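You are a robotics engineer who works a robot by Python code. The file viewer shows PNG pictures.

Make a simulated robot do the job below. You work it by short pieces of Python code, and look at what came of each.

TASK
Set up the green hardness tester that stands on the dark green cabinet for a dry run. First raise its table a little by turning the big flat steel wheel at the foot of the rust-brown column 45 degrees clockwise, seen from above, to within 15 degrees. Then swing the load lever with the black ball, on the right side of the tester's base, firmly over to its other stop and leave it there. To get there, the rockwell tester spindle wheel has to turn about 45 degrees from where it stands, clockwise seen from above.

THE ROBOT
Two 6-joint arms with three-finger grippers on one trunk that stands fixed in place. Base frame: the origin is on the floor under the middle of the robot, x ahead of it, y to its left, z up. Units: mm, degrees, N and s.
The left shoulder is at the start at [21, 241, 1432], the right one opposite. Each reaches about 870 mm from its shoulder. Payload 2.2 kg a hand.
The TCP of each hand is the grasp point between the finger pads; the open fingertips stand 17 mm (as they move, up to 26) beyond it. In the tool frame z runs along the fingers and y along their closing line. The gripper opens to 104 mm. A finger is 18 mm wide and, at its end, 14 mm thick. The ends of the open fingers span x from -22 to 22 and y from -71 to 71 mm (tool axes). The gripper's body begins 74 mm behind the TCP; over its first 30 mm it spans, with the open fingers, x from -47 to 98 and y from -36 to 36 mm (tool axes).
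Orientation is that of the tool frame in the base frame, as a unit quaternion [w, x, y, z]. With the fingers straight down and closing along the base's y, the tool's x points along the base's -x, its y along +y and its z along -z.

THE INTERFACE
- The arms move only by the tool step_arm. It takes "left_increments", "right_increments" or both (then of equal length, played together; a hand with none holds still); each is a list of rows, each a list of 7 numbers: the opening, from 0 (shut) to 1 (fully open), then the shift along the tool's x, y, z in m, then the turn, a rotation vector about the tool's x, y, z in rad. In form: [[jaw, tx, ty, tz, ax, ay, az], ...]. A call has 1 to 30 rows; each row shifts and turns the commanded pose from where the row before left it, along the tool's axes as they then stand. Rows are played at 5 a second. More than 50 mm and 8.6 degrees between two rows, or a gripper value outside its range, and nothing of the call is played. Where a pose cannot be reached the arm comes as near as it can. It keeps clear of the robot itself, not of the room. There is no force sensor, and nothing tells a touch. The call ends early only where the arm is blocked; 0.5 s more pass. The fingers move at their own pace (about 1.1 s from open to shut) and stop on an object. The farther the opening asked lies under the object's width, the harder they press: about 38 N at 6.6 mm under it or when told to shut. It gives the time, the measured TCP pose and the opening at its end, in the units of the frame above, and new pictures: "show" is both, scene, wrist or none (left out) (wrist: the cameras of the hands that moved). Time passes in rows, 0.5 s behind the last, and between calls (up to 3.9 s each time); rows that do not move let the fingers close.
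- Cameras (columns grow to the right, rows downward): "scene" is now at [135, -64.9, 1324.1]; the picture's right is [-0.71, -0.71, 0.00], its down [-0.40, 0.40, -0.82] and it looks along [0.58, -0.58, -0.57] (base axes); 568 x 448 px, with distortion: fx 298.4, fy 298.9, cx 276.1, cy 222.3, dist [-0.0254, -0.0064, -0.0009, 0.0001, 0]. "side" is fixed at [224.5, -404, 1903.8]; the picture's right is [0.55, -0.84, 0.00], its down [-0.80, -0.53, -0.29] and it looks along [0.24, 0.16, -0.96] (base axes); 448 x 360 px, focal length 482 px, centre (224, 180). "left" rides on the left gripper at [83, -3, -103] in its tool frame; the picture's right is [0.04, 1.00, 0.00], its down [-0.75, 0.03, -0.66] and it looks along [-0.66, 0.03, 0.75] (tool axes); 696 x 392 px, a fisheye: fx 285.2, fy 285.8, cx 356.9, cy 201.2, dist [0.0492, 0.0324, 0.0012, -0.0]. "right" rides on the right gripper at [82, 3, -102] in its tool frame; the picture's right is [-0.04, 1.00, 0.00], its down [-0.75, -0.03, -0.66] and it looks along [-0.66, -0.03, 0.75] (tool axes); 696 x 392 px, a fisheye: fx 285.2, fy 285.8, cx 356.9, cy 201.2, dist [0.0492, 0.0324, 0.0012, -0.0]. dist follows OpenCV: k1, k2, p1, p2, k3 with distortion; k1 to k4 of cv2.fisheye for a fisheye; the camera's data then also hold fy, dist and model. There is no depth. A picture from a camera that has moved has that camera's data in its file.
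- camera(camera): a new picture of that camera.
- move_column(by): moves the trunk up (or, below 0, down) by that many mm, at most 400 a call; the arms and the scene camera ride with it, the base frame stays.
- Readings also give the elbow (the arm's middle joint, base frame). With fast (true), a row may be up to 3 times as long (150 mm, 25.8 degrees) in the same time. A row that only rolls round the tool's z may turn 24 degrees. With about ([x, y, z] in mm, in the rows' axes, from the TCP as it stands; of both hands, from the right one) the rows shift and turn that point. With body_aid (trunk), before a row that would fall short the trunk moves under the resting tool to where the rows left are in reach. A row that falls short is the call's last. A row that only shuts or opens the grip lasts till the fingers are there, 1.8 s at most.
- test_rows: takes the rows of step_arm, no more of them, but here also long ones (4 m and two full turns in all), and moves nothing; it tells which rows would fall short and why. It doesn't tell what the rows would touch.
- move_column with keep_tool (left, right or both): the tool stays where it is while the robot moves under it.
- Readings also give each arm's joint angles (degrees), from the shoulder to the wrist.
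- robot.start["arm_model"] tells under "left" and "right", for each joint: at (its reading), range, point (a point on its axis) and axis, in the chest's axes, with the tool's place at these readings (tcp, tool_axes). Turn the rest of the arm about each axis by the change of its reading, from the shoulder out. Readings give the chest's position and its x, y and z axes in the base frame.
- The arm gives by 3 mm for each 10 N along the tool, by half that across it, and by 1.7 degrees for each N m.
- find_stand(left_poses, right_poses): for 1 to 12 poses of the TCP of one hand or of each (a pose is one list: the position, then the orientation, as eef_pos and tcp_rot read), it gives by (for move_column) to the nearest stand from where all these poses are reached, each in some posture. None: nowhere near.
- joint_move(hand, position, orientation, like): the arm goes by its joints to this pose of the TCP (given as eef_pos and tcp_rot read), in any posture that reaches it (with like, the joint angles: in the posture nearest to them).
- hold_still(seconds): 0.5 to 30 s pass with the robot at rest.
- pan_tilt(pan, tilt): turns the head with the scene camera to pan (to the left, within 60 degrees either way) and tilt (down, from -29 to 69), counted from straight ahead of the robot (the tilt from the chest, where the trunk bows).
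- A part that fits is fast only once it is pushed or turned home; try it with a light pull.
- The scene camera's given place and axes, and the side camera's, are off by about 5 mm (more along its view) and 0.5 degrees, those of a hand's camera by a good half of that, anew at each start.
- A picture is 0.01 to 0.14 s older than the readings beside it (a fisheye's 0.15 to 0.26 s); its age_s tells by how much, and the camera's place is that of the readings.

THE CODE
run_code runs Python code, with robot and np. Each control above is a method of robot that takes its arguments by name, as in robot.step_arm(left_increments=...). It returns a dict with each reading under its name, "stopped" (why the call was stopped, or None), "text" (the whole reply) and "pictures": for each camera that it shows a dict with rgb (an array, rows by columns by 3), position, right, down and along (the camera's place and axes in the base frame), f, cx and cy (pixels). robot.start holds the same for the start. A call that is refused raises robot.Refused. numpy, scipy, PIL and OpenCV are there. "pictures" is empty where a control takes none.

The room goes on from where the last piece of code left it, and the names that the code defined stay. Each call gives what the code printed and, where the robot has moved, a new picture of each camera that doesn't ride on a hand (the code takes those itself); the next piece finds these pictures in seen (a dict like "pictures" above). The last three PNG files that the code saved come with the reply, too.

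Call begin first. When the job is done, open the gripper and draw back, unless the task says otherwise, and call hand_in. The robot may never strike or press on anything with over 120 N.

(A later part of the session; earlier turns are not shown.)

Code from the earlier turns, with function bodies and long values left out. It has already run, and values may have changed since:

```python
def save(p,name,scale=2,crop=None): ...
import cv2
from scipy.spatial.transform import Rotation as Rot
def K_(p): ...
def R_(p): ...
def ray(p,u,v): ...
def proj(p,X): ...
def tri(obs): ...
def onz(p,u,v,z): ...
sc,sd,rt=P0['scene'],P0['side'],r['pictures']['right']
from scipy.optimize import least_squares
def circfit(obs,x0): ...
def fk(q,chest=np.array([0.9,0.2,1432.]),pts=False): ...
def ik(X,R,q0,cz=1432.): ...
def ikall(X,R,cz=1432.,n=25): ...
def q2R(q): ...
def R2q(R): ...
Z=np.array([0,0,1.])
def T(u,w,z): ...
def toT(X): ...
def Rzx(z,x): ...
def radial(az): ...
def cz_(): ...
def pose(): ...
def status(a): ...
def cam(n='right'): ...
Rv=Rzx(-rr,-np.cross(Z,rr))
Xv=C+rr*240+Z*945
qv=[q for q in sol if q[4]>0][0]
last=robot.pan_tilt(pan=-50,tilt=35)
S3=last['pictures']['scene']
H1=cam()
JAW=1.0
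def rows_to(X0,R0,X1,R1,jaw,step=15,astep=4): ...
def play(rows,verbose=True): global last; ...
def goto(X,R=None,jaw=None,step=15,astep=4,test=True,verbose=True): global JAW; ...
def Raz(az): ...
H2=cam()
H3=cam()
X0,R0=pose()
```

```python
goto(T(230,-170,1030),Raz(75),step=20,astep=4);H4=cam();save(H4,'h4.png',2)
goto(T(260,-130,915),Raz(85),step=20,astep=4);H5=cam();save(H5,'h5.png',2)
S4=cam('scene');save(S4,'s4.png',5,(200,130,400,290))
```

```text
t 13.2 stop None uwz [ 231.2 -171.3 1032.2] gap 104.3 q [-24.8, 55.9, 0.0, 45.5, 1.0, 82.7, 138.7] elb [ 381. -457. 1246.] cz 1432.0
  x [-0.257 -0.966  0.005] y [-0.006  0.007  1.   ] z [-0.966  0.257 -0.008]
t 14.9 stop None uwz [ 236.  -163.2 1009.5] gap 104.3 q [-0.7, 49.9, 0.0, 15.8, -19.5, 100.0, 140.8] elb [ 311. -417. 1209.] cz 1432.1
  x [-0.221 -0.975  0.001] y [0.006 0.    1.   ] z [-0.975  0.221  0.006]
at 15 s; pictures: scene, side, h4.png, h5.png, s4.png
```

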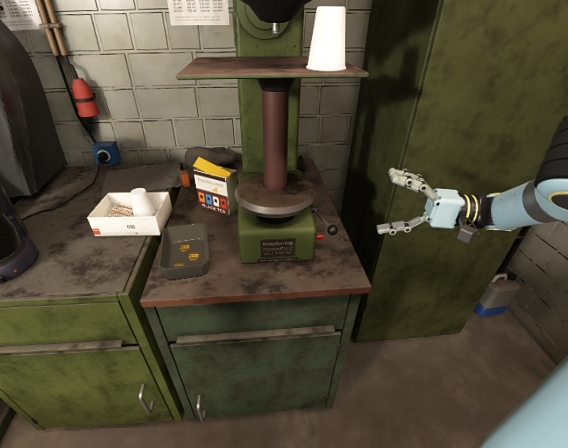

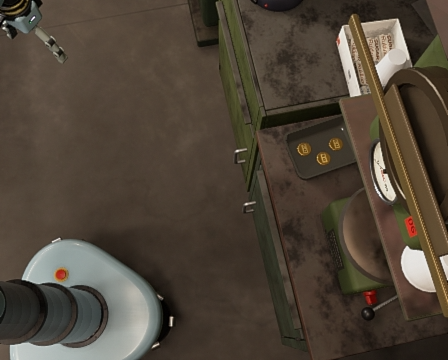

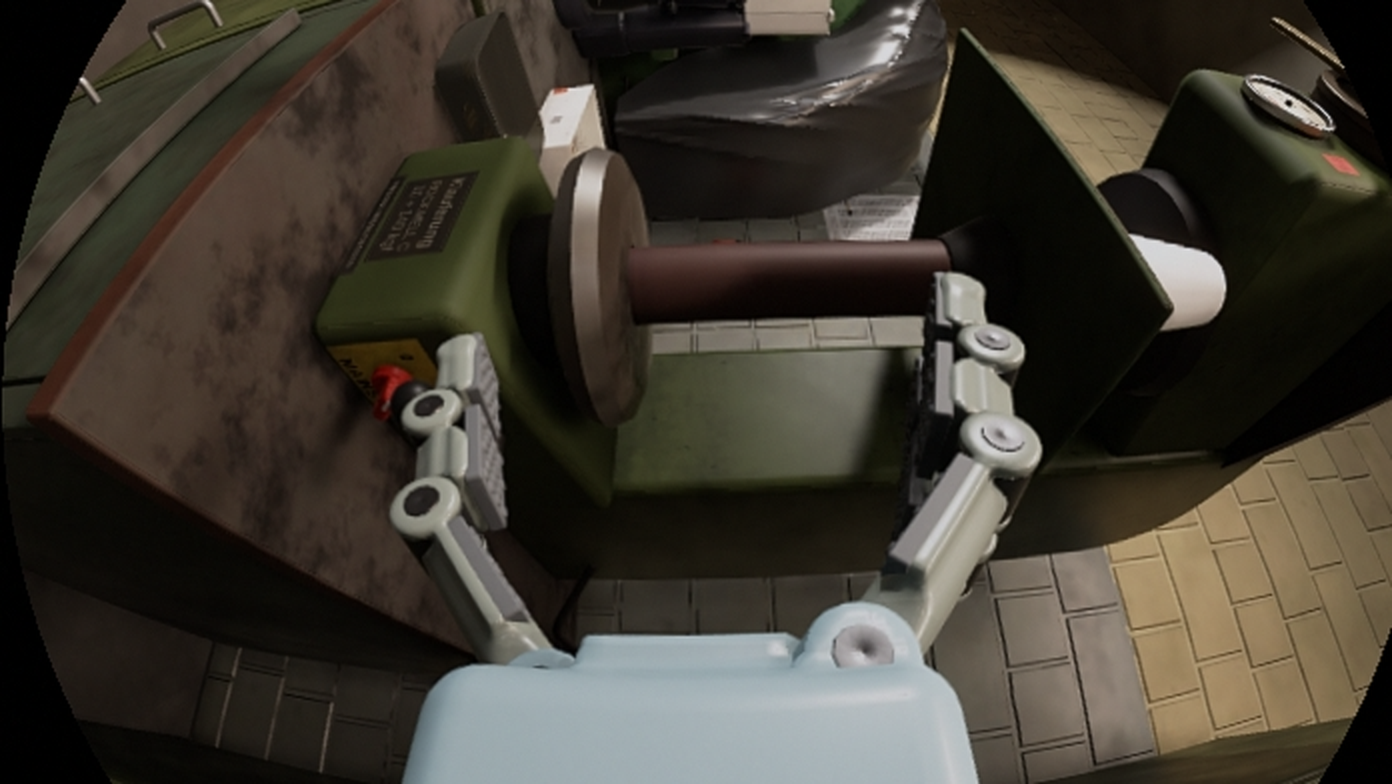

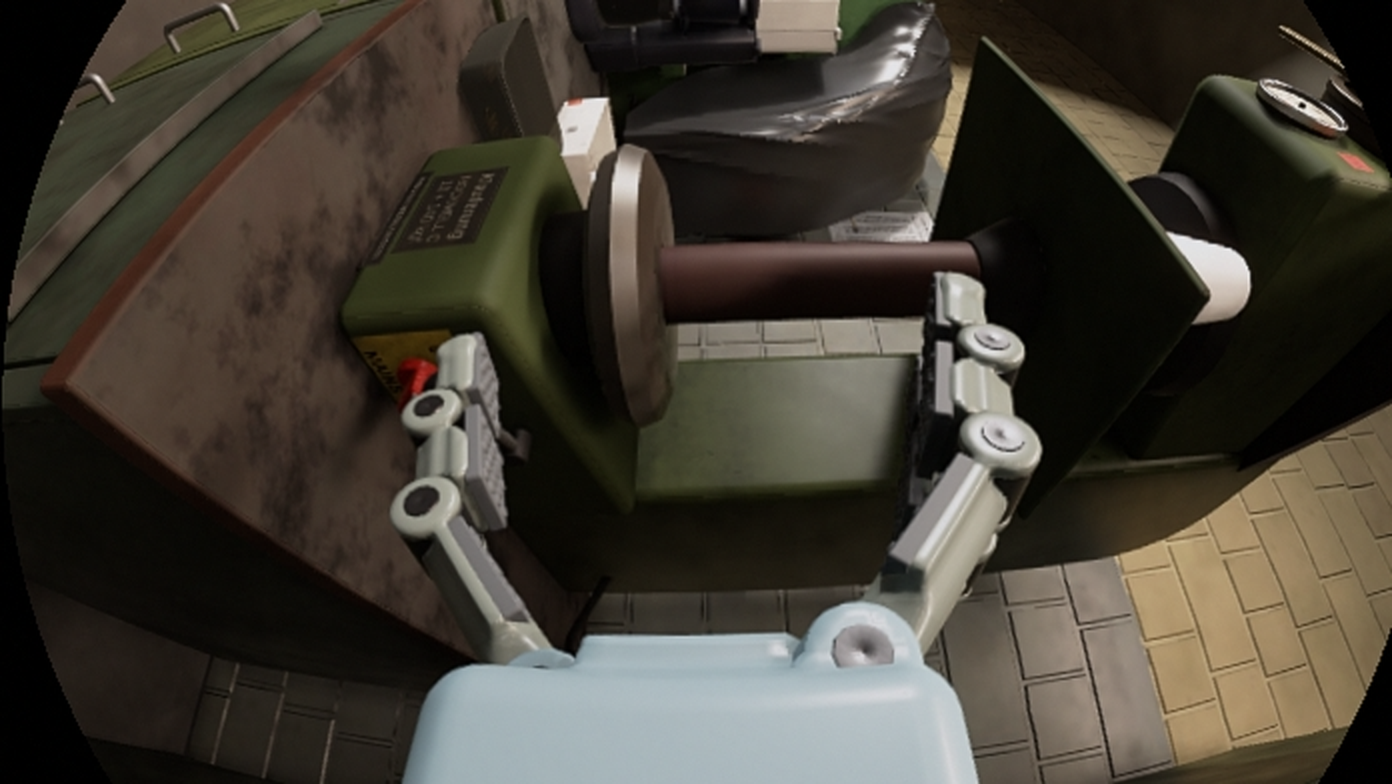

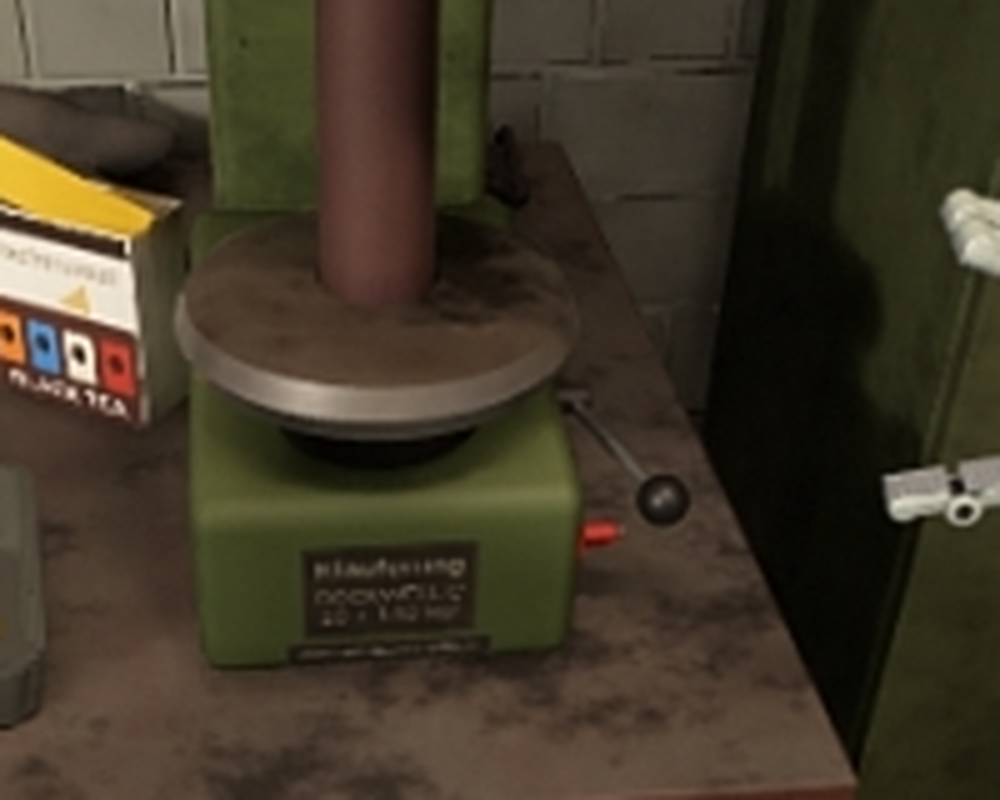

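```python
print(last['text'])
def tt(obs):
    X,e=tri(obs);return toT(X).round(1),e
print('ball',tt([(H1,594/2,411/2),(H2,590/2,557/2),(rt,377/2,371/2),(S4,200+662/5,130+498/5),(sd,1104/3,941/3)]))
print('ball hand',tt([(H1,594/2,411/2),(H2,590/2,557/2),(rt,377/2,371/2),(H4,411/2,402/2)]))
print('pivot',tt([(H2,620/2,484/2),(rt,374/2,453/2),(S4,200+577/5,130+401/5),(H5,520/2,446/2)]))
# silhouettes of vertical cylinders
def cylfit(obs,x0):
    def res(x):
        out=[]
        for p,u,v in obs:
            o,d=ray(p,u/2,v/2);d2=d[:2]/np.linalg.norm(d[:2]);e=x[:2]-o[:2]
            out.append(abs(d2[0]*e[1]-d2[1]*e[0])-x[2])
        return np.array(out)
    f=least_squares(res,x0);return f.x,toT([f.x[0],f.x[1],0]),f.fun
print('col',cylfit([(H1,800,101),(H1,800,192),(H2,800,264),(H2,800,349),(H3,700,274),(H3,700,359),(H4,700,246),(H4,700,319),(H5,720,245),(H5,720,320)],[563,-578,28]))
print('wheel',cylfit([(H1,725,313),(H2,722,151),(H2,731,466),(H3,570,166),(H3,585,477),(H4,592,148),(H4,615,426),(H5,625,144),(H5,645,426)],[563,-578,100]))
print('collar',cylfit([(H1,650,58),(H1,660,246),(H2,660,222),(H2,665,402)],[563,-578,60]))
save(H2,'h2c.png',6,(280,60,420,250));save(H1,'h1c.png',6,(270,0,410,190))
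```

```text
time_s: 14.9
left_eef_pos: [499.5, 240.5, 993.2]
left_tcp_rot: [0.0, 0.0, 1.0, 0.0]
left_finger_gap: 104.2
left_joint angles: [24.7, 0.0, 0.0, 84.3, 0.0, -108.9, 0.0]
left_elbow: [188.5, 241.3, 1132.7]
right_eef_pos: [280.7, -629.5, 1009.5]
right_tcp_rot: [0.342, 0.341, 0.617, 0.621]
right_finger_gap: 104.3
right_joint angles: [-0.7, 49.9, 0.0, 15.8, -19.5, 100.0, 140.8]
right_elbow: [48.0, -503.3, 1209.1]
right hand out of reach, approached as far as the arm can: row 2 (row 2: the arm is stretched; short by 10.0 mm and 1.0 degrees)
right joints allow a turn about the tool's z of: [30.0, -310.0]
trunk travel left (down, up): [-624.0, 118.0]
chest position: [0.9, 0.2, 1432.1]
chest axes: [[1.0, 0.0, -0.0032], [0.0, 1.0, 0.0002], [0.0032, -0.0002, 1.0]]
head pan, tilt: [-50.0, 35.1]
ball (array([150.3, -64. , 870.8]), [1.9, 1.0, 6.8, 6.6, 3.9])
ball hand (array([153.4, -56.1, 868.9]), [2.7, 0.9, 3.8, 1.0])
pivot (array([122.9,  39.5, 869.7]), [5.4, 5.8, 7.9, 4.7])
col (array([ 559.269, -592.725,   26.94 ]), array([13.051,  7.774,  0.   ]), array([-0.011,  1.54 ,  0.954, -0.4  ,  0.423,  0.008, -0.891, -0.938, -0.598, -0.086]))
wheel (array([ 558.783, -592.893,   99.677]), array([13.512,  7.549,  0.   ]), array([ 1.271, -0.396, -1.099,  0.606, -0.139, -0.389,  0.176,  0.088, -0.119]))
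collar (array([ 550.529, -586.493,   55.645]), array([14.824, -2.813,  0.   ]), array([-0.145, -0.145,  0.149,  0.141]))
at 15 s; pictures: h2c.png, h1c.png
```

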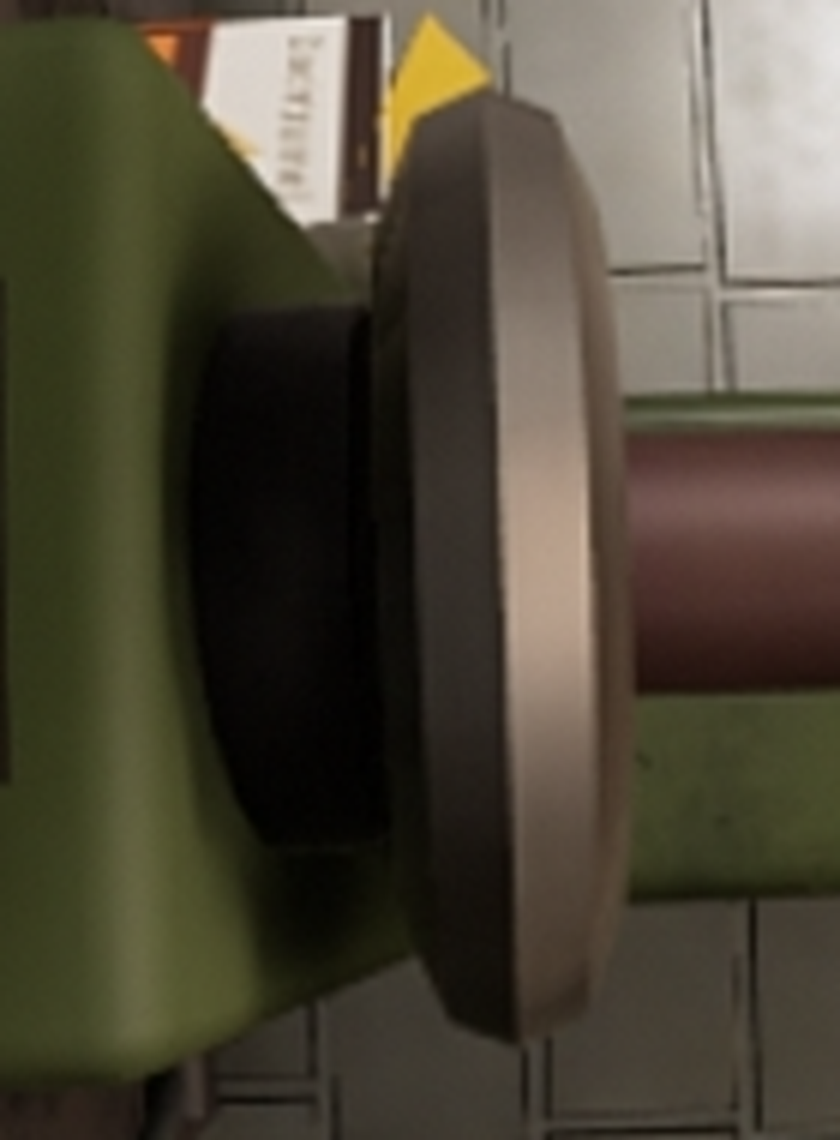

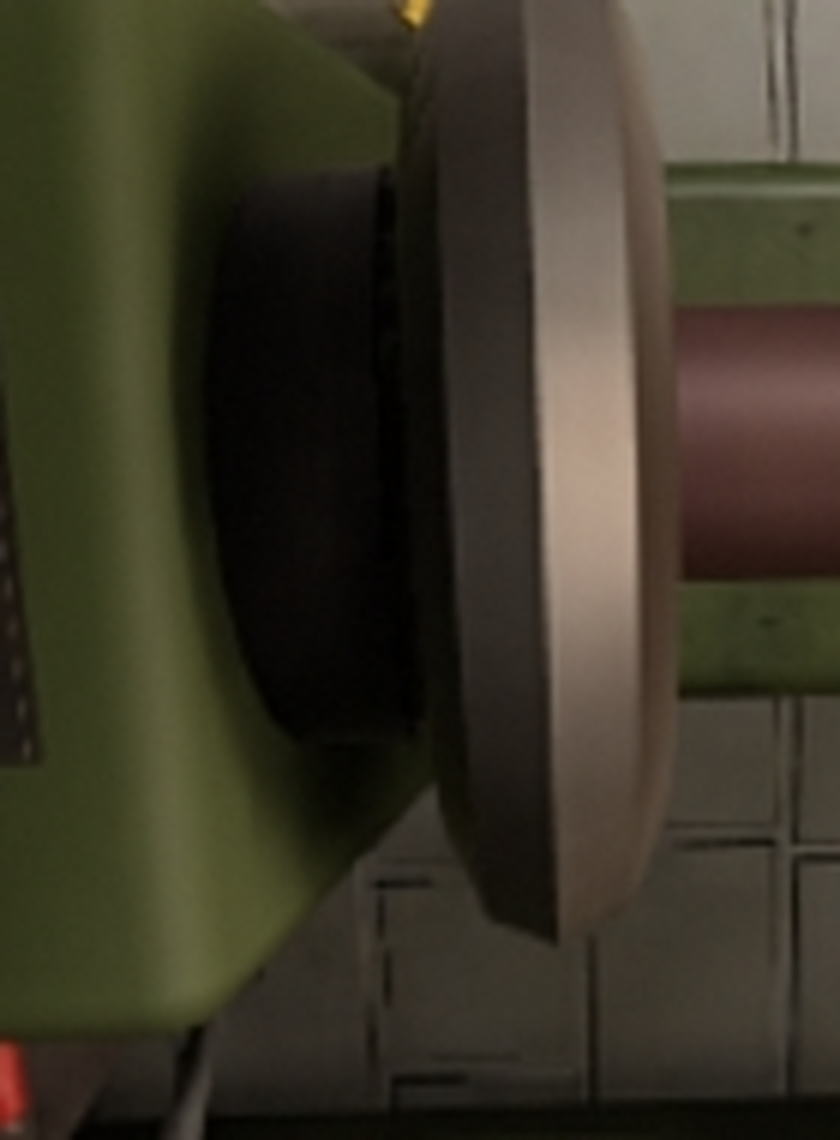

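```python
C=np.array([559.,-592.5,0])
def zat(p,u,v,r):
    o,d=ray(p,u,v);e=o[:2]-C[:2];a=d[:2]@d[:2];b=2*e@d[:2];c=e@e-r*r
    t=(-b-np.sqrt(max(0,b*b-4*a*c)))/(2*a);return (o+t*d)[2].round(1)
def sil(p,u,v):
    o,d=ray(p,u,v);t=(C[:2]-o[:2])@d[:2]/(d[:2]@d[:2]);X=o+t*d;return round(float(np.linalg.norm(X[:2]-C[:2])),1),round(float(X[2]),1)
f2=lambda x,y:(280+x/6-.42,60+y/6-.42);f1=lambda x,y:(270+x/6-.42,y/6-.42)
print('ridge',zat(H2,*f2(503,560),100),zat(H1,*f1(540,450),100))
print('up bev',zat(H2,*f2(592,560),95),zat(H1,*f1(636,450),95))
print('lo bev',zat(H2,*f2(415,560),95),zat(H1,*f1(449,450),95))
print('top',zat(H2,*f2(635,560),70),zat(H1,*f1(680,450),70))
print('bot',zat(H2,*f2(378,560),70),zat(H1,*f1(410,450),70))
print('collar bottom',zat(H2,*f2(193,560),57),zat(H1,*f1(207,450),57))
for q in [(485,92),(557,118),(413,120),(590,185),(385,225),(230,312),(520,1045),(590,1013),(448,1015),(622,930),(410,945),(270,845)]: print(q,sil(H2,*f2(*q)))
print('ball',tt([(H1,594/2,411/2),(H2,590/2,557/2),(rt,377/2,371/2),(H4,411/2,402/2)]))
print('table corners', tt([(H2,1203/2,2/2),(H4,962/2,29/2),(H5,984/2,38/2)]),tt([(H1,1215/2,441/2),(H2,1256/2,544/2),(H3,1131/2,573/2),(H4,1171/2,311/2),(H5,1208/2,295/2)]))
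print('cab corner', tt([(H1,415/2,643/2),(H3,207/2,757/2),(H4,47/2,420/2),(H5,60/2,392/2)]))
```

```text
ridge 946.9 947.4
up bev 961.0 961.5
lo bev 933.1 933.8
top 969.8 969.9
bot 925.5 926.1
collar bottom 890.9 890.2
(485, 92) (99.6, 946.9)
(557, 118) (93.9, 961.0)
(413, 120) (94.5, 932.4)
(590, 185) (80.3, 967.5)
(385, 225) (73.5, 925.6)
(230, 312) (57.3, 892.3)
(520, 1045) (99.9, 947.7)
(590, 1013) (93.8, 962.4)
(448, 1015) (93.3, 933.0)
(622, 930) (76.8, 969.8)
(410, 945) (78.6, 925.4)
(270, 845) (56.6, 895.9)
ball (array([140.3, -63.5, 868.9]), [2.7, 0.9, 3.8, 1.0])
table corners (array([-168.7, -124.1, 1234.9]), [1.3, 1.7, 2.5]) (array([ 144.1, -123.4, 1237.8]), [1.2, 1.0, 1.3, 1.1, 0.5])
cab corner (array([ 220.3, -176.9,  778.3]), [1.7, 1.1, 0.8, 0.8])
at 15 s; pictures: none, as the robot has not moved
```

```python
last=robot.move_column(by=-110,keep_tool='right');status(last);print(last['text'])
X0,R0=pose()
Xp=C+radial(22)*190+Z*947.3
print(robot.test_rows(right_increments=rows_to(X0,R0,Xp,Raz(22),1,30,6))['text'])
for az in (22,10,0,-10,-23):
    print(az,[(q.round().tolist()) for q in ikall(C+radial(az)*89+Z*947,Raz(az),cz_(),8)])
```

```text
t 17.1 stop None uwz [ 223.2 -169.4 1008. ] gap 104.3 q [-50.3, 74.8, 0.0, 61.6, 30.2, 82.1, 129.6] elb [ 400. -429. 1244.] cz 1324.4
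  x [-0.22  -0.975  0.001] y [ 0.004 -0.     1.   ] z [-0.975  0.22   0.004]
time_s: 17.1
left_eef_pos: [499.8, 241.5, 883.5]
left_tcp_rot: [0.0, 0.0, 1.0, 0.0]
left_finger_gap: 104.2
left_joint angles: [24.8, 0.0, 0.0, 85.1, 0.0, -109.0, 0.0]
left_elbow: [192.3, 241.5, 1024.1]
right_eef_pos: [281.4, -630.5, 1008.0]
right_tcp_rot: [0.342, 0.341, 0.618, 0.621]
right_finger_gap: 104.3
right_joint angles: [-50.3, 74.8, 0.0, 61.6, 30.2, 82.1, 129.6]
right_elbow: [-27.3, -572.1, 1243.9]
trunk travel left (down, up): [-514.0, 228.0]
chest position: [5.3, -0.4, 1324.4]
chest axes: [[0.9999, 0.0, -0.0163], [0.0, 1.0, 0.0002], [0.0163, -0.0002, 0.9999]]
head pan, tilt: [-50.0, 35.1]
every row is in reach
22 [[-14.0, 38.0, 0.0, 89.0, 95.0, 27.0, 36.0], [-14.0, 38.0, 0.0, 89.0, -85.0, -27.0, -144.0]]
10 [[-9.0, 29.0, 0.0, 90.0, 106.0, 36.0, 15.0], [-9.0, 29.0, 0.0, 90.0, -74.0, -36.0, -165.0]]
0 [[-3.0, 21.0, 0.0, 88.0, 106.0, 45.0, 7.0]]
-10 [[4.0, 15.0, 0.0, 83.0, 102.0, 53.0, 4.0]]
-23 [[14.0, 9.0, 0.0, 71.0, 96.0, 65.0, 5.0]]
at 17 s; pictures: scene, side
```

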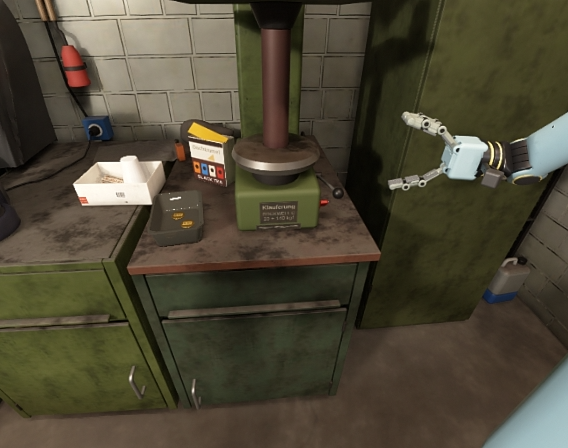

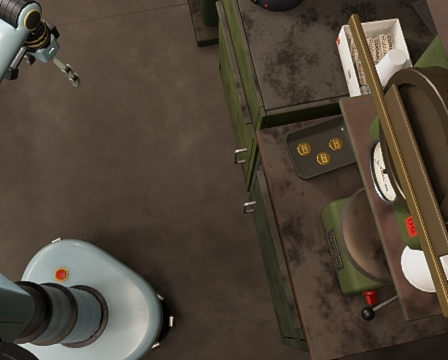

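```python
REF_sc=seen['scene'];REF_sd=seen['side']
goto(Xp,Raz(22),jaw=0.54,step=15,astep=4)
goto(Xp,Raz(22),jaw=0.54)
H6=cam();save(H6,'h6.png',2);S6=cam('scene');save(S6,'s6.png',5,(200,100,400,260))
```

```text
t 20.4 stop None uwz [  72.  -175.8  947. ] gap 56.2 q [-32.8, 41.6, 0.0, 104.7, 96.9, 39.7, 36.2] elb [ 375. -548. 1092.] cz 1320.9
  x [-0.929 -0.371 -0.007] y [-0.006 -0.003  1.   ] z [-0.371  0.929  0.   ]
t 20.9 stop None uwz [  70.6 -174.2  948.4] gap 56.2 q [-32.7, 41.7, 0.0, 104.8, 97.4, 39.4, 36.6] elb [ 375. -548. 1092.] cz 1320.9
  x [-0.928 -0.373  0.007] y [0.004 0.008 1.   ] z [-0.373  0.928 -0.006]
at 21 s; pictures: scene, side, h6.png, s6.png
```

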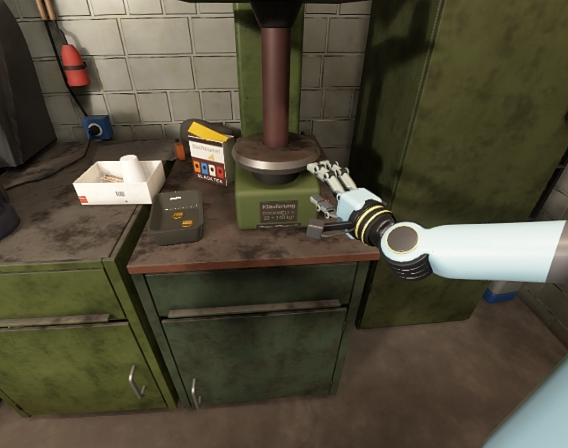

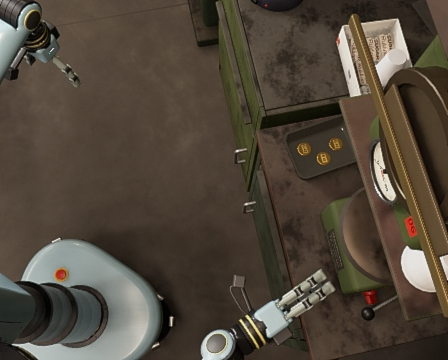

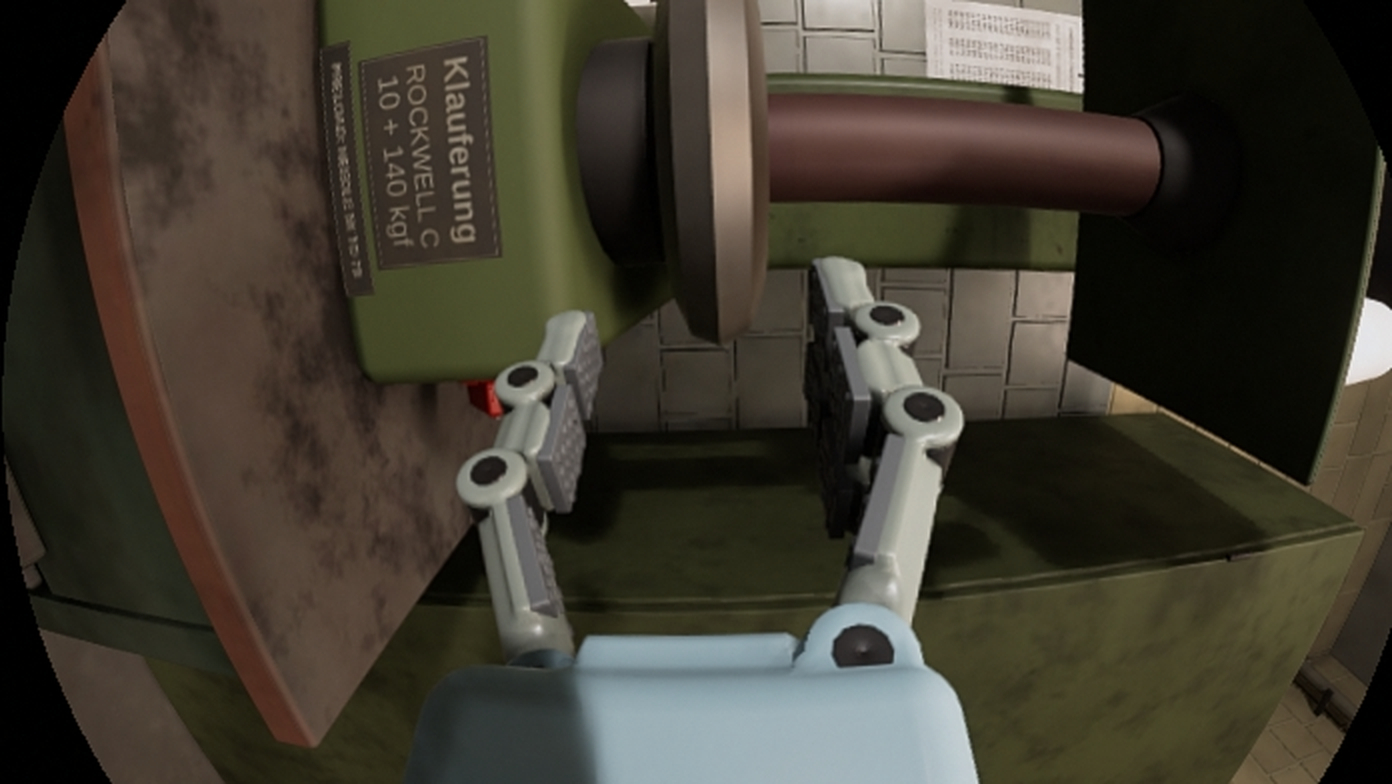

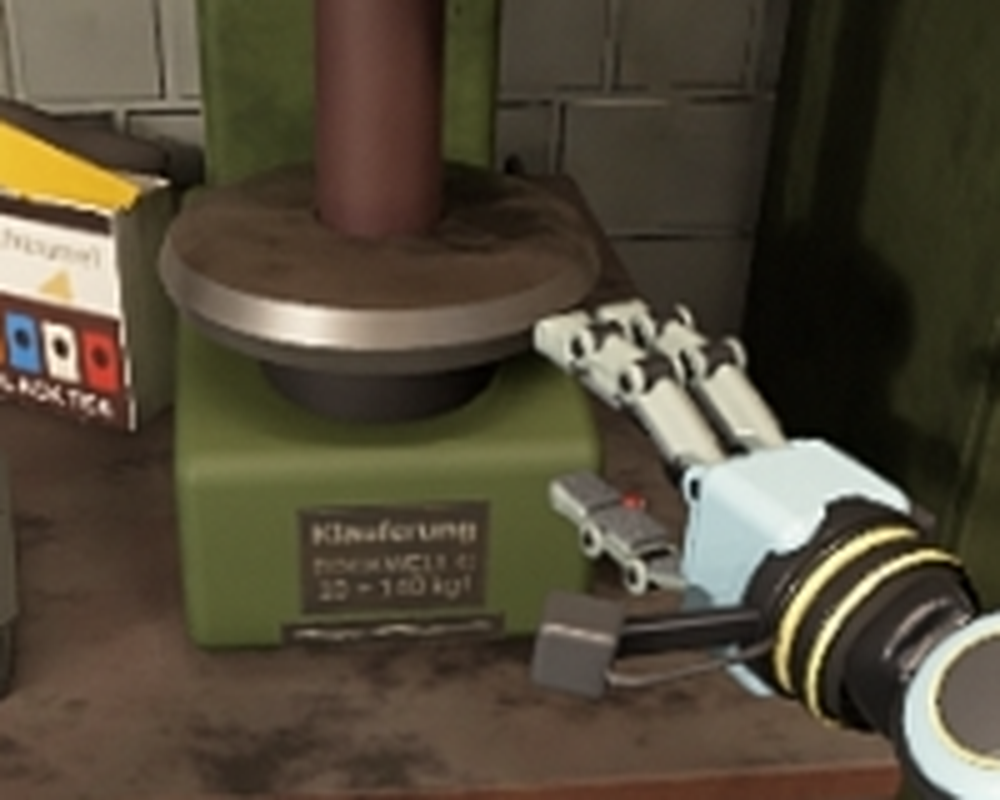

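```python
def intool(p,u,v,xp,X,R):
    o,d=ray(p,u/2,v/2);o=R.T@(o-X);d=R.T@d;return (o+d*(xp-o[0])/d[0]).round(1)
X,R=pose()
for n,q,xp in [('tip in',(590,316),8),('tip out',(552,320),6),('pad1 end',(570,372),9),('k1 out',(495,388),10),('k1 c',(524,380),11),('k2 out',(457,485),10),('k2 c',(490,474),11),('pad2 a',(570,385),9),('pad2 b',(552,458),9),
               ('u tip in',(812,262),21),('u tip out',(862,266),20),('uk1',(920,325),23),('uk2',(963,420),23)]:
    print(n,intool(H6,*q,xp,X,R))
print('ridge',zat(H6,712/2,150/2,100),'collar bottom',zat(H6,578/2,140/2,57),sil(H6,722/2,343/2),sil(H6,630/2,40/2),sil(H6,640/2,264/2))
print(cylfit([(H6,800,95),(H6,800,201),(H1,800,101),(H1,800,192),(H2,800,264),(H2,800,349),(H3,700,274),(H3,700,359),(H4,700,246),(H4,700,319),(H5,720,245),(H5,720,320)],[563,-578,28]))
print('label corners',tt([(H6,486/2,37/2),(H1,536/2,74/2),(H2,561/2,214/2),(H3,405/2,237/2),(H4,477/2,172/2)]),tt([(H6,501/2,256/2),(H1,553/2,253/2),(H2,563/2,380/2),(H3,405/2,392/2),(H4,445/2,250/2)]))
```

```text
tip in [  8.  -31.4  15.7]
tip out [  6.  -42.4  18.1]
pad1 end [  9.  -31.5  -8.2]
k1 out [ 10. -47. -14.]
k1 c [ 11.  -40.3 -12.9]
k2 out [ 10.  -46.4 -41.2]
k2 c [ 11.  -40.  -39.4]
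pad2 a [  9.  -30.6 -12.7]
pad2 b [  9.  -30.  -33.7]
u tip in [21.  22.8 14.9]
u tip out [20.  34.7 14.5]
uk1 [ 23.   39.5 -15.3]
uk2 [ 23.   39.1 -41.9]
ridge 947.7 collar bottom 890.8 (100.8, 946.9) (56.0, 908.9) (58.6, 905.7)
(array([ 558.493, -592.776,   26.932]), array([ 0.554, -0.163,  0.   ]), array([-1.452,  1.83 ,  0.547,  0.918,  1.422, -0.941,  0.898, -0.539, -0.896, -1.017, -0.632, -0.138]))
label corners (array([-43. , -80.9, 862.7]), [0.6, 0.9, 0.1, 1.5, 0.4]) (array([ 43.6, -83.2, 864.2]), [2.0, 1.9, 0.6, 1.7, 2.8])
at 21 s; pictures: none, as the robot has not moved
```

```python
CMD=[None,None]
def cgoto(X,R=None,jaw=None,step=15,astep=4,verbose=True):
    global JAW
    X0,R0=CMD
    if R is None:R=R0
    if jaw is not None: JAW=jaw
    play(rows_to(X0,R0,np.array(X,float),R,JAW,step,astep),verbose)
    CMD[0]=np.array(X,float);CMD[1]=R
    if 'out of reach' in last['text'] or last['stopped']: print('!!',last['text'])
CMD[0],CMD[1]=pose()
CMD[1]=Raz(22)@Rot.from_rotvec([0.003,0,0]).as_matrix()
ZW=951
cgoto(C+radial(22)*122+Z*ZW,Raz(22),step=10)
H7=cam();save(H7,'h7.png',2);S7=cam('scene');save(S7,'s7.png',5,(200,100,400,260));D7=cam('side');save(D7,'d7.png',6,(260,180,420,340))
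```

```text
t 22.7 stop None uwz [  45.  -114.2  950.2] gap 56.2 q [-21.2, 40.6, 0.0, 96.4, 99.7, 31.9, 34.2] elb [ 337. -517. 1068.] cz 1320.9
  x [-0.928 -0.373  0.007] y [0.004 0.008 1.   ] z [-0.373  0.928 -0.006]
at 23 s; pictures: scene, side, h7.png, s7.png, d7.png
```

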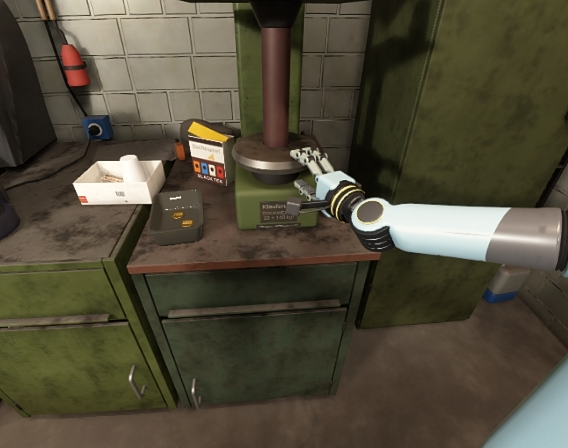

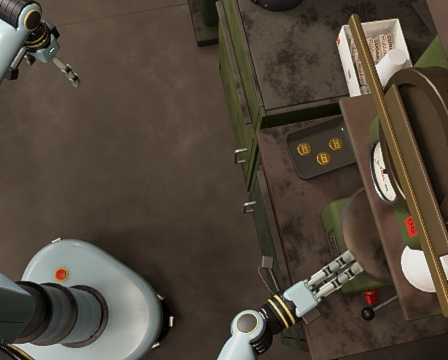

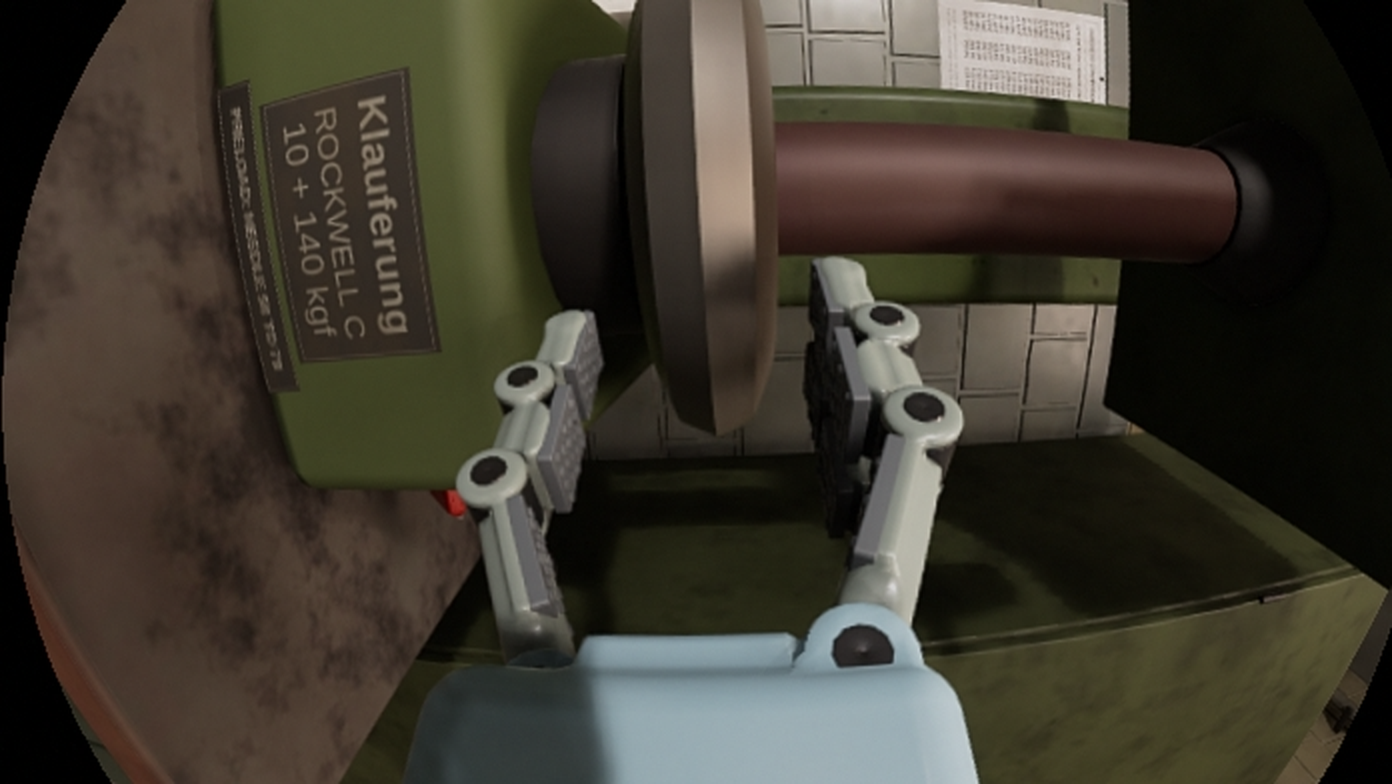

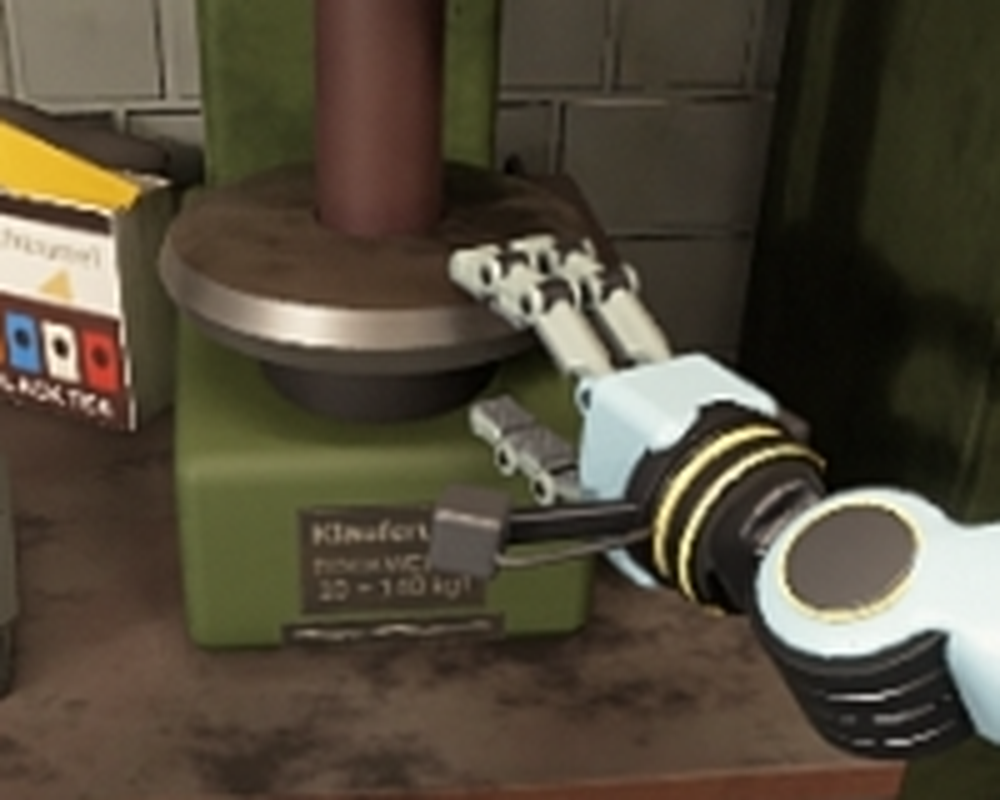

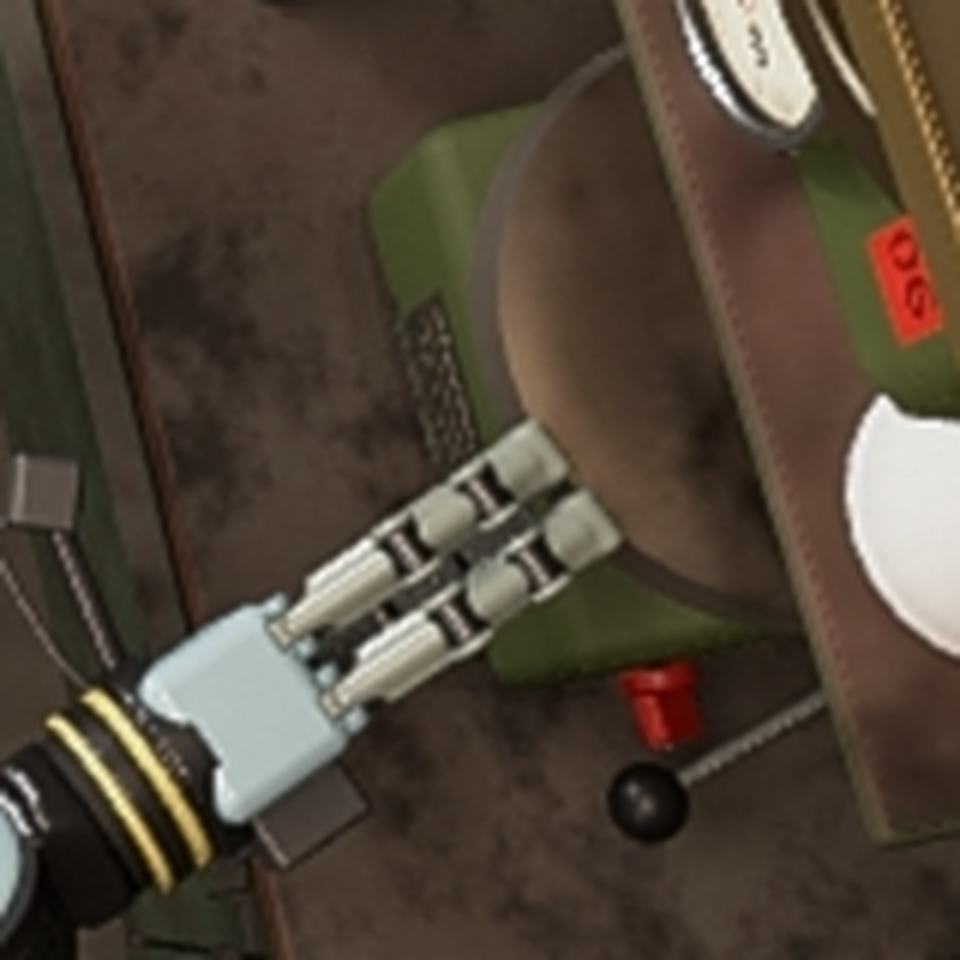

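```python
fd=lambda x,y:(260+x/6-.42,180+y/6-.42)
X,R=pose()
for q in [(533,420),(566,466),(586,490),(620,538)]:
    P_=onz(D7,*fd(*q),987);print('tip',toT(P_).round(1),(R.T@(P_-X)).round(1))
pts=np.array([toT(onz(D7,*fd(*q),951)) for q in [(622,45),(560,88),(510,148),(480,220),(470,300),(480,380),(640,590),(700,615),(780,625)]])
f=least_squares(lambda x:np.hypot(pts[:,0]-x[0],pts[:,1]-x[1])-100,[0,0]);print(f.x,f.fun)
for q in [(480,493),(540,566),(403,548),(460,620)]:
    P_=onz(D7,*fd(*q),997);print('kn',(R.T@(P_-X)).round(1))
print(zat(H7,697/2,200/2,100),sil(H7,717/2,433/2))
```

```text
tip [  15.5 -110.   987. ] [26.1 36.7 14.8]
tip [  31.6 -103.8  987. ] [ 8.8 36.8 14.5]
tip [ 40.2 -99.7 987. ] [-0.6 36.9 15.1]
tip [ 56.7 -93.5 987. ] [-18.3  37.   14.7]
[ -4.754 -14.277] [ 2.947  1.228  0.07  -1.036 -1.473 -1.001  1.885  1.721  0.197]
kn [ 17.5  46.6 -16. ]
kn [-10.6  46.8 -14.3]
kn [ 17.2  46.4 -46.2]
kn [-10.   46.6 -44.9]
947.5 (98.8, 947.6)
at 23 s; pictures: none, as the robot has not moved
```

```python
views={'rt':rt,'H1':H1,'H2':H2,'H3':H3,'H4':H4,'H5':H5,'H6':H6,'H7':H7}
sift=cv2.SIFT_create(contrastThreshold=0.012)
mask=np.full((784,1392),255,np.uint8);mask[250:,380:640]=0;mask[240:,790:1060]=0;mask[590:,380:1000]=0
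cv2.circle(mask2:=np.zeros_like(mask),(713,402),670,255,-1);mask&=mask2
def feats(p):
    g=cv2.cvtColor(np.asarray(p['rgb']).astype(np.uint8),cv2.COLOR_RGB2GRAY);g=cv2.resize(g,None,fx=2,fy=2,interpolation=cv2.INTER_CUBIC)
    g=cv2.createCLAHE(2.0,(6,6)).apply(g)
    k,d=sift.detectAndCompute(g,mask);uv=(np.array([a.pt for a in k])-.5)/2
    xy=cv2.fisheye.undistortPoints(uv.reshape(-1,1,2),K_(p),np.array(p['dist'],float)).reshape(-1,2);b=np.c_[xy,np.ones(len(xy))]
    return b/np.linalg.norm(b,axis=1)[:,None],d
F={k:feats(p) for k,p in views.items()}
bf=cv2.BFMatcher();names=list(views);M=[]
def epi(o1,d1,o2,d2):
    t=o2-o1;t=t/np.linalg.norm(t);n=np.cross(t,d1);n2=np.cross(t,d2)
    return np.sum(n*d2,1)/np.sqrt(np.sum(n*n,1)+np.sum(n2*n2,1))
for i,a in enumerate(names):
    for b in names[i+1:]:
        m=[x for x,y in bf.knnMatch(F[a][1],F[b][1],k=2) if x.distance<.75*y.distance]
        if not m: continue
        b1=F[a][0][[x.queryIdx for x in m]];b2=F[b][0][[x.trainIdx for x in m]]
        e=epi(views[a]['position'],b1@R_(views[a]).T,views[b]['position'],b2@R_(views[b]).T);ok=np.abs(e)<.025
        print(a,b,len(m),ok.sum(),np.round(np.median(e[ok])*285,2) if ok.sum() else None,end=' | ')
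        if ok.sum()>=8: M.append((a,b,b1[ok],b2[ok]))
def res(x):
    dR=Rot.from_rotvec(x[3:6]/300).as_matrix();PP={}
    for i,n in enumerate(names):
        R=R_(views[n]);y=x[6+6*i:12+6*i];PP[n]=(views[n]['position']+R@x[:3]+y[:3],Rot.from_rotvec(y[3:]/300).as_matrix()@R@dR)
    out=[epi(PP[a][0],b1@PP[a][1].T,PP[b][0],b2@PP[b][1].T)*285/.3 for a,b,b1,b2 in M]
    out=np.concatenate(out);out=np.sign(out)*np.sqrt(np.log1p(out**2))
    pri=np.r_[x[:3]/3,x[3:6]/1.6,x[6:]/0.5]
    return np.r_[out,pri]
f=least_squares(res,np.zeros(6+6*len(names)));print();print(f.x[:6],np.sqrt(np.diag(np.linalg.inv(f.jac.T@f.jac)))[:6]);print(f.x[6:].reshape(-1,6))
print('tool-frame shift',pose()[1].T@R_(H7)@f.x[:3])
BA=f.x
```

```text
rt H1 52 11 1.8 | rt H2 53 15 1.7 | rt H3 73 29 1.37 | rt H4 48 4 -0.17 | rt H5 59 7 -0.07 | rt H6 36 3 3.24 | rt H7 44 8 -0.29 | H1 H2 247 202 0.54 | H1 H3 204 141 1.97 | H1 H4 55 11 1.21 | H1 H5 52 9 1.08 | H1 H6 424 360 0.53 | H1 H7 320 241 0.92 | H2 H3 332 286 0.16 | H2 H4 82 15 0.41 | H2 H5 69 11 1.84 | H2 H6 236 169 0.62 | H2 H7 133 70 0.31 | H3 H4 70 25 -0.12 | H3 H5 72 16 0.92 | H3 H6 321 249 1.28 | H3 H7 213 152 -0.91 | H4 H5 874 818 0.8 | H4 H6 117 13 0.51 | H4 H7 139 15 -0.65 | H5 H6 116 8 2.57 | H5 H7 106 6 0.53 | H6 H7 536 486 -1.55 | 
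[ 2.673 -2.981 -7.888 -1.22   0.82   2.327] [0.888 0.399 1.085 0.408 0.299 0.417]
[[-0.196 -0.054 -0.135  0.39  -0.553 -0.503]
 [ 0.507  0.442 -0.377  0.557 -0.382 -0.06 ]
 [ 0.557  0.125  0.544  0.882 -0.159  0.183]
 [-0.089 -0.856  0.732  0.133  0.502  0.234]
 [ 0.124  0.125  0.246  0.269 -0.401 -0.456]
 [-0.16  -0.29  -0.301 -0.308  0.819  0.32 ]
 [ 0.412  0.019 -1.201 -3.009  0.113  0.06 ]
 [-1.155  0.488  0.491  0.715  0.239  0.154]]
tool-frame shift [ 7.305  2.977 -4.001]
at 23 s; pictures: none, as the robot has not moved
```

```python
def cor(p):
    q=dict(p);R=R_(p);q['position']=np.array(p['position'])+R@BA[:3];R2=R@Rot.from_rotvec(BA[3:6]/300).as_matrix()
    q['right'],q['down'],q['along']=R2[:,0],R2[:,1],R2[:,2];return q
h0,h1,h2,h3,h4,h5,h6,h7=[cor(p) for p in (rt,H1,H2,H3,H4,H5,H6,H7)]
print('col',cylfit([(h7,800,122),(h7,800,253),(h6,800,95),(h6,800,201),(h1,800,101),(h1,800,192),(h2,800,264),(h2,800,349),(h3,700,274),(h3,700,359),(h4,700,246),(h4,700,319),(h5,720,245),(h5,720,320)],[563,-578,28]))
print('wheel',cylfit([(h7,717,433),(h6,722,343),(h1,725,313),(h2,722,151),(h2,731,466),(h3,570,166),(h3,585,477),(h4,592,148),(h4,615,426),(h5,625,144),(h5,645,426)],[563,-578,100]))
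X,R=pose()
for n,q,xp in [('tip in',(590,316),8),('tip out',(552,320),6),('k1 c',(524,380),11),('k2 c',(490,474),11),('u tip in',(812,262),21),('u tip out',(862,266),20),('uk1',(885,316),23),('uk2',(924,405),23)]:
    print(n,intool(h7,*q,xp,X,R))
print('ball',tt([(h1,594/2,411/2),(h2,590/2,557/2),(h0,377/2,371/2),(h4,411/2,402/2)]))
print('table corners', tt([(h2,1203/2,2/2),(h4,962/2,29/2),(h5,984/2,38/2)]),tt([(h1,1215/2,441/2),(h2,1256/2,544/2),(h3,1131/2,573/2),(h4,1171/2,311/2),(h5,1208/2,295/2)]))
print('cab corner', tt([(h1,415/2,643/2),(h3,207/2,757/2),(h4,47/2,420/2),(h5,60/2,392/2)]))
print('label corners',tt([(h7,409/2,68/2),(h6,486/2,37/2),(h1,536/2,74/2),(h2,561/2,214/2),(h3,405/2,237/2),(h4,477/2,172/2)]),tt([(h7,440/2,351/2),(h6,501/2,256/2),(h1,553/2,253/2),(h2,563/2,380/2),(h3,405/2,392/2),(h4,445/2,250/2)]))
```

```text
col (array([ 560.913, -590.147,   27.516]), array([-3.017, -0.311,  0.   ]), array([ 1.124, -0.81 , -0.743,  1.072,  0.921,  0.285,  0.015,  0.446, -0.164,  0.458, -0.728, -1.175, -0.451, -0.25 ]))
wheel (array([ 560.802, -589.967,  101.369]), array([-3.065, -0.517,  0.   ]), array([-1.412, -0.149,  0.178, -1.201,  0.155,  0.292,  0.47 ,  0.358,  0.318,  0.835,  0.157]))
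tip in [  8.  -29.9  21.2]
tip out [  6.  -41.7  23.7]
k1 c [ 11.  -40.2  -9.1]
k2 c [ 11.  -40.2 -37.8]
u tip in [21.  29.2 21.3]
u tip out [20.  42.1 20.5]
uk1 [23.  40.5 -7.8]
uk2 [ 23.   40.6 -36.4]
ball (array([139.5, -67.1, 870.4]), [1.0, 0.6, 1.3, 1.7])
table corners (array([-172.5, -127.1, 1245.1]), [0.9, 2.0, 2.6]) (array([ 145.3, -127. , 1246.3]), [1.0, 0.6, 0.2, 1.4, 0.6])
cab corner (array([ 218.7, -181.8,  776.8]), [1.6, 1.3, 1.1, 0.6])
label corners (array([-47.9, -83.9, 866. ]), [1.1, 0.7, 1.0, 1.0, 0.7, 1.6]) (array([ 39.7, -85.8, 866.4]), [0.9, 1.3, 0.7, 1.4, 0.7, 1.6])
at 23 s; pictures: none, as the robot has not moved
```

```python
C=np.array([560.8,-590.0,0])
print(zat(h7,697/2,200/2,101.3),zat(h6,712/2,150/2,101.3),zat(h2,*f2(503,560),101.3),zat(h1,*f1(540,450),101.3),'base',zat(h7,533/2,180/2,58))
cgoto(C+radial(22)*91+Z*951.5,Raz(22),step=7)
H8=cam();save(H8,'h8.png',2);S8=cam('scene');save(S8,'s8.png',5,(200,100,400,260));D8=cam('side');save(D8,'d8.png',6,(260,180,420,340))
```

```text
951.1 951.8 950.9 951.8 base 895.1
t 24.2 stop None uwz [ 35.4 -87.  952.3] gap 56.2 q [-15.2, 39.1, 0.0, 91.8, 99.7, 28.1, 32.9] elb [ 320. -506. 1056.] cz 1320.9
  x [-0.928 -0.373  0.009] y [0.005 0.011 1.   ] z [-0.374  0.928 -0.008]
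at 24 s; pictures: scene, side, h8.png, s8.png, d8.png
```

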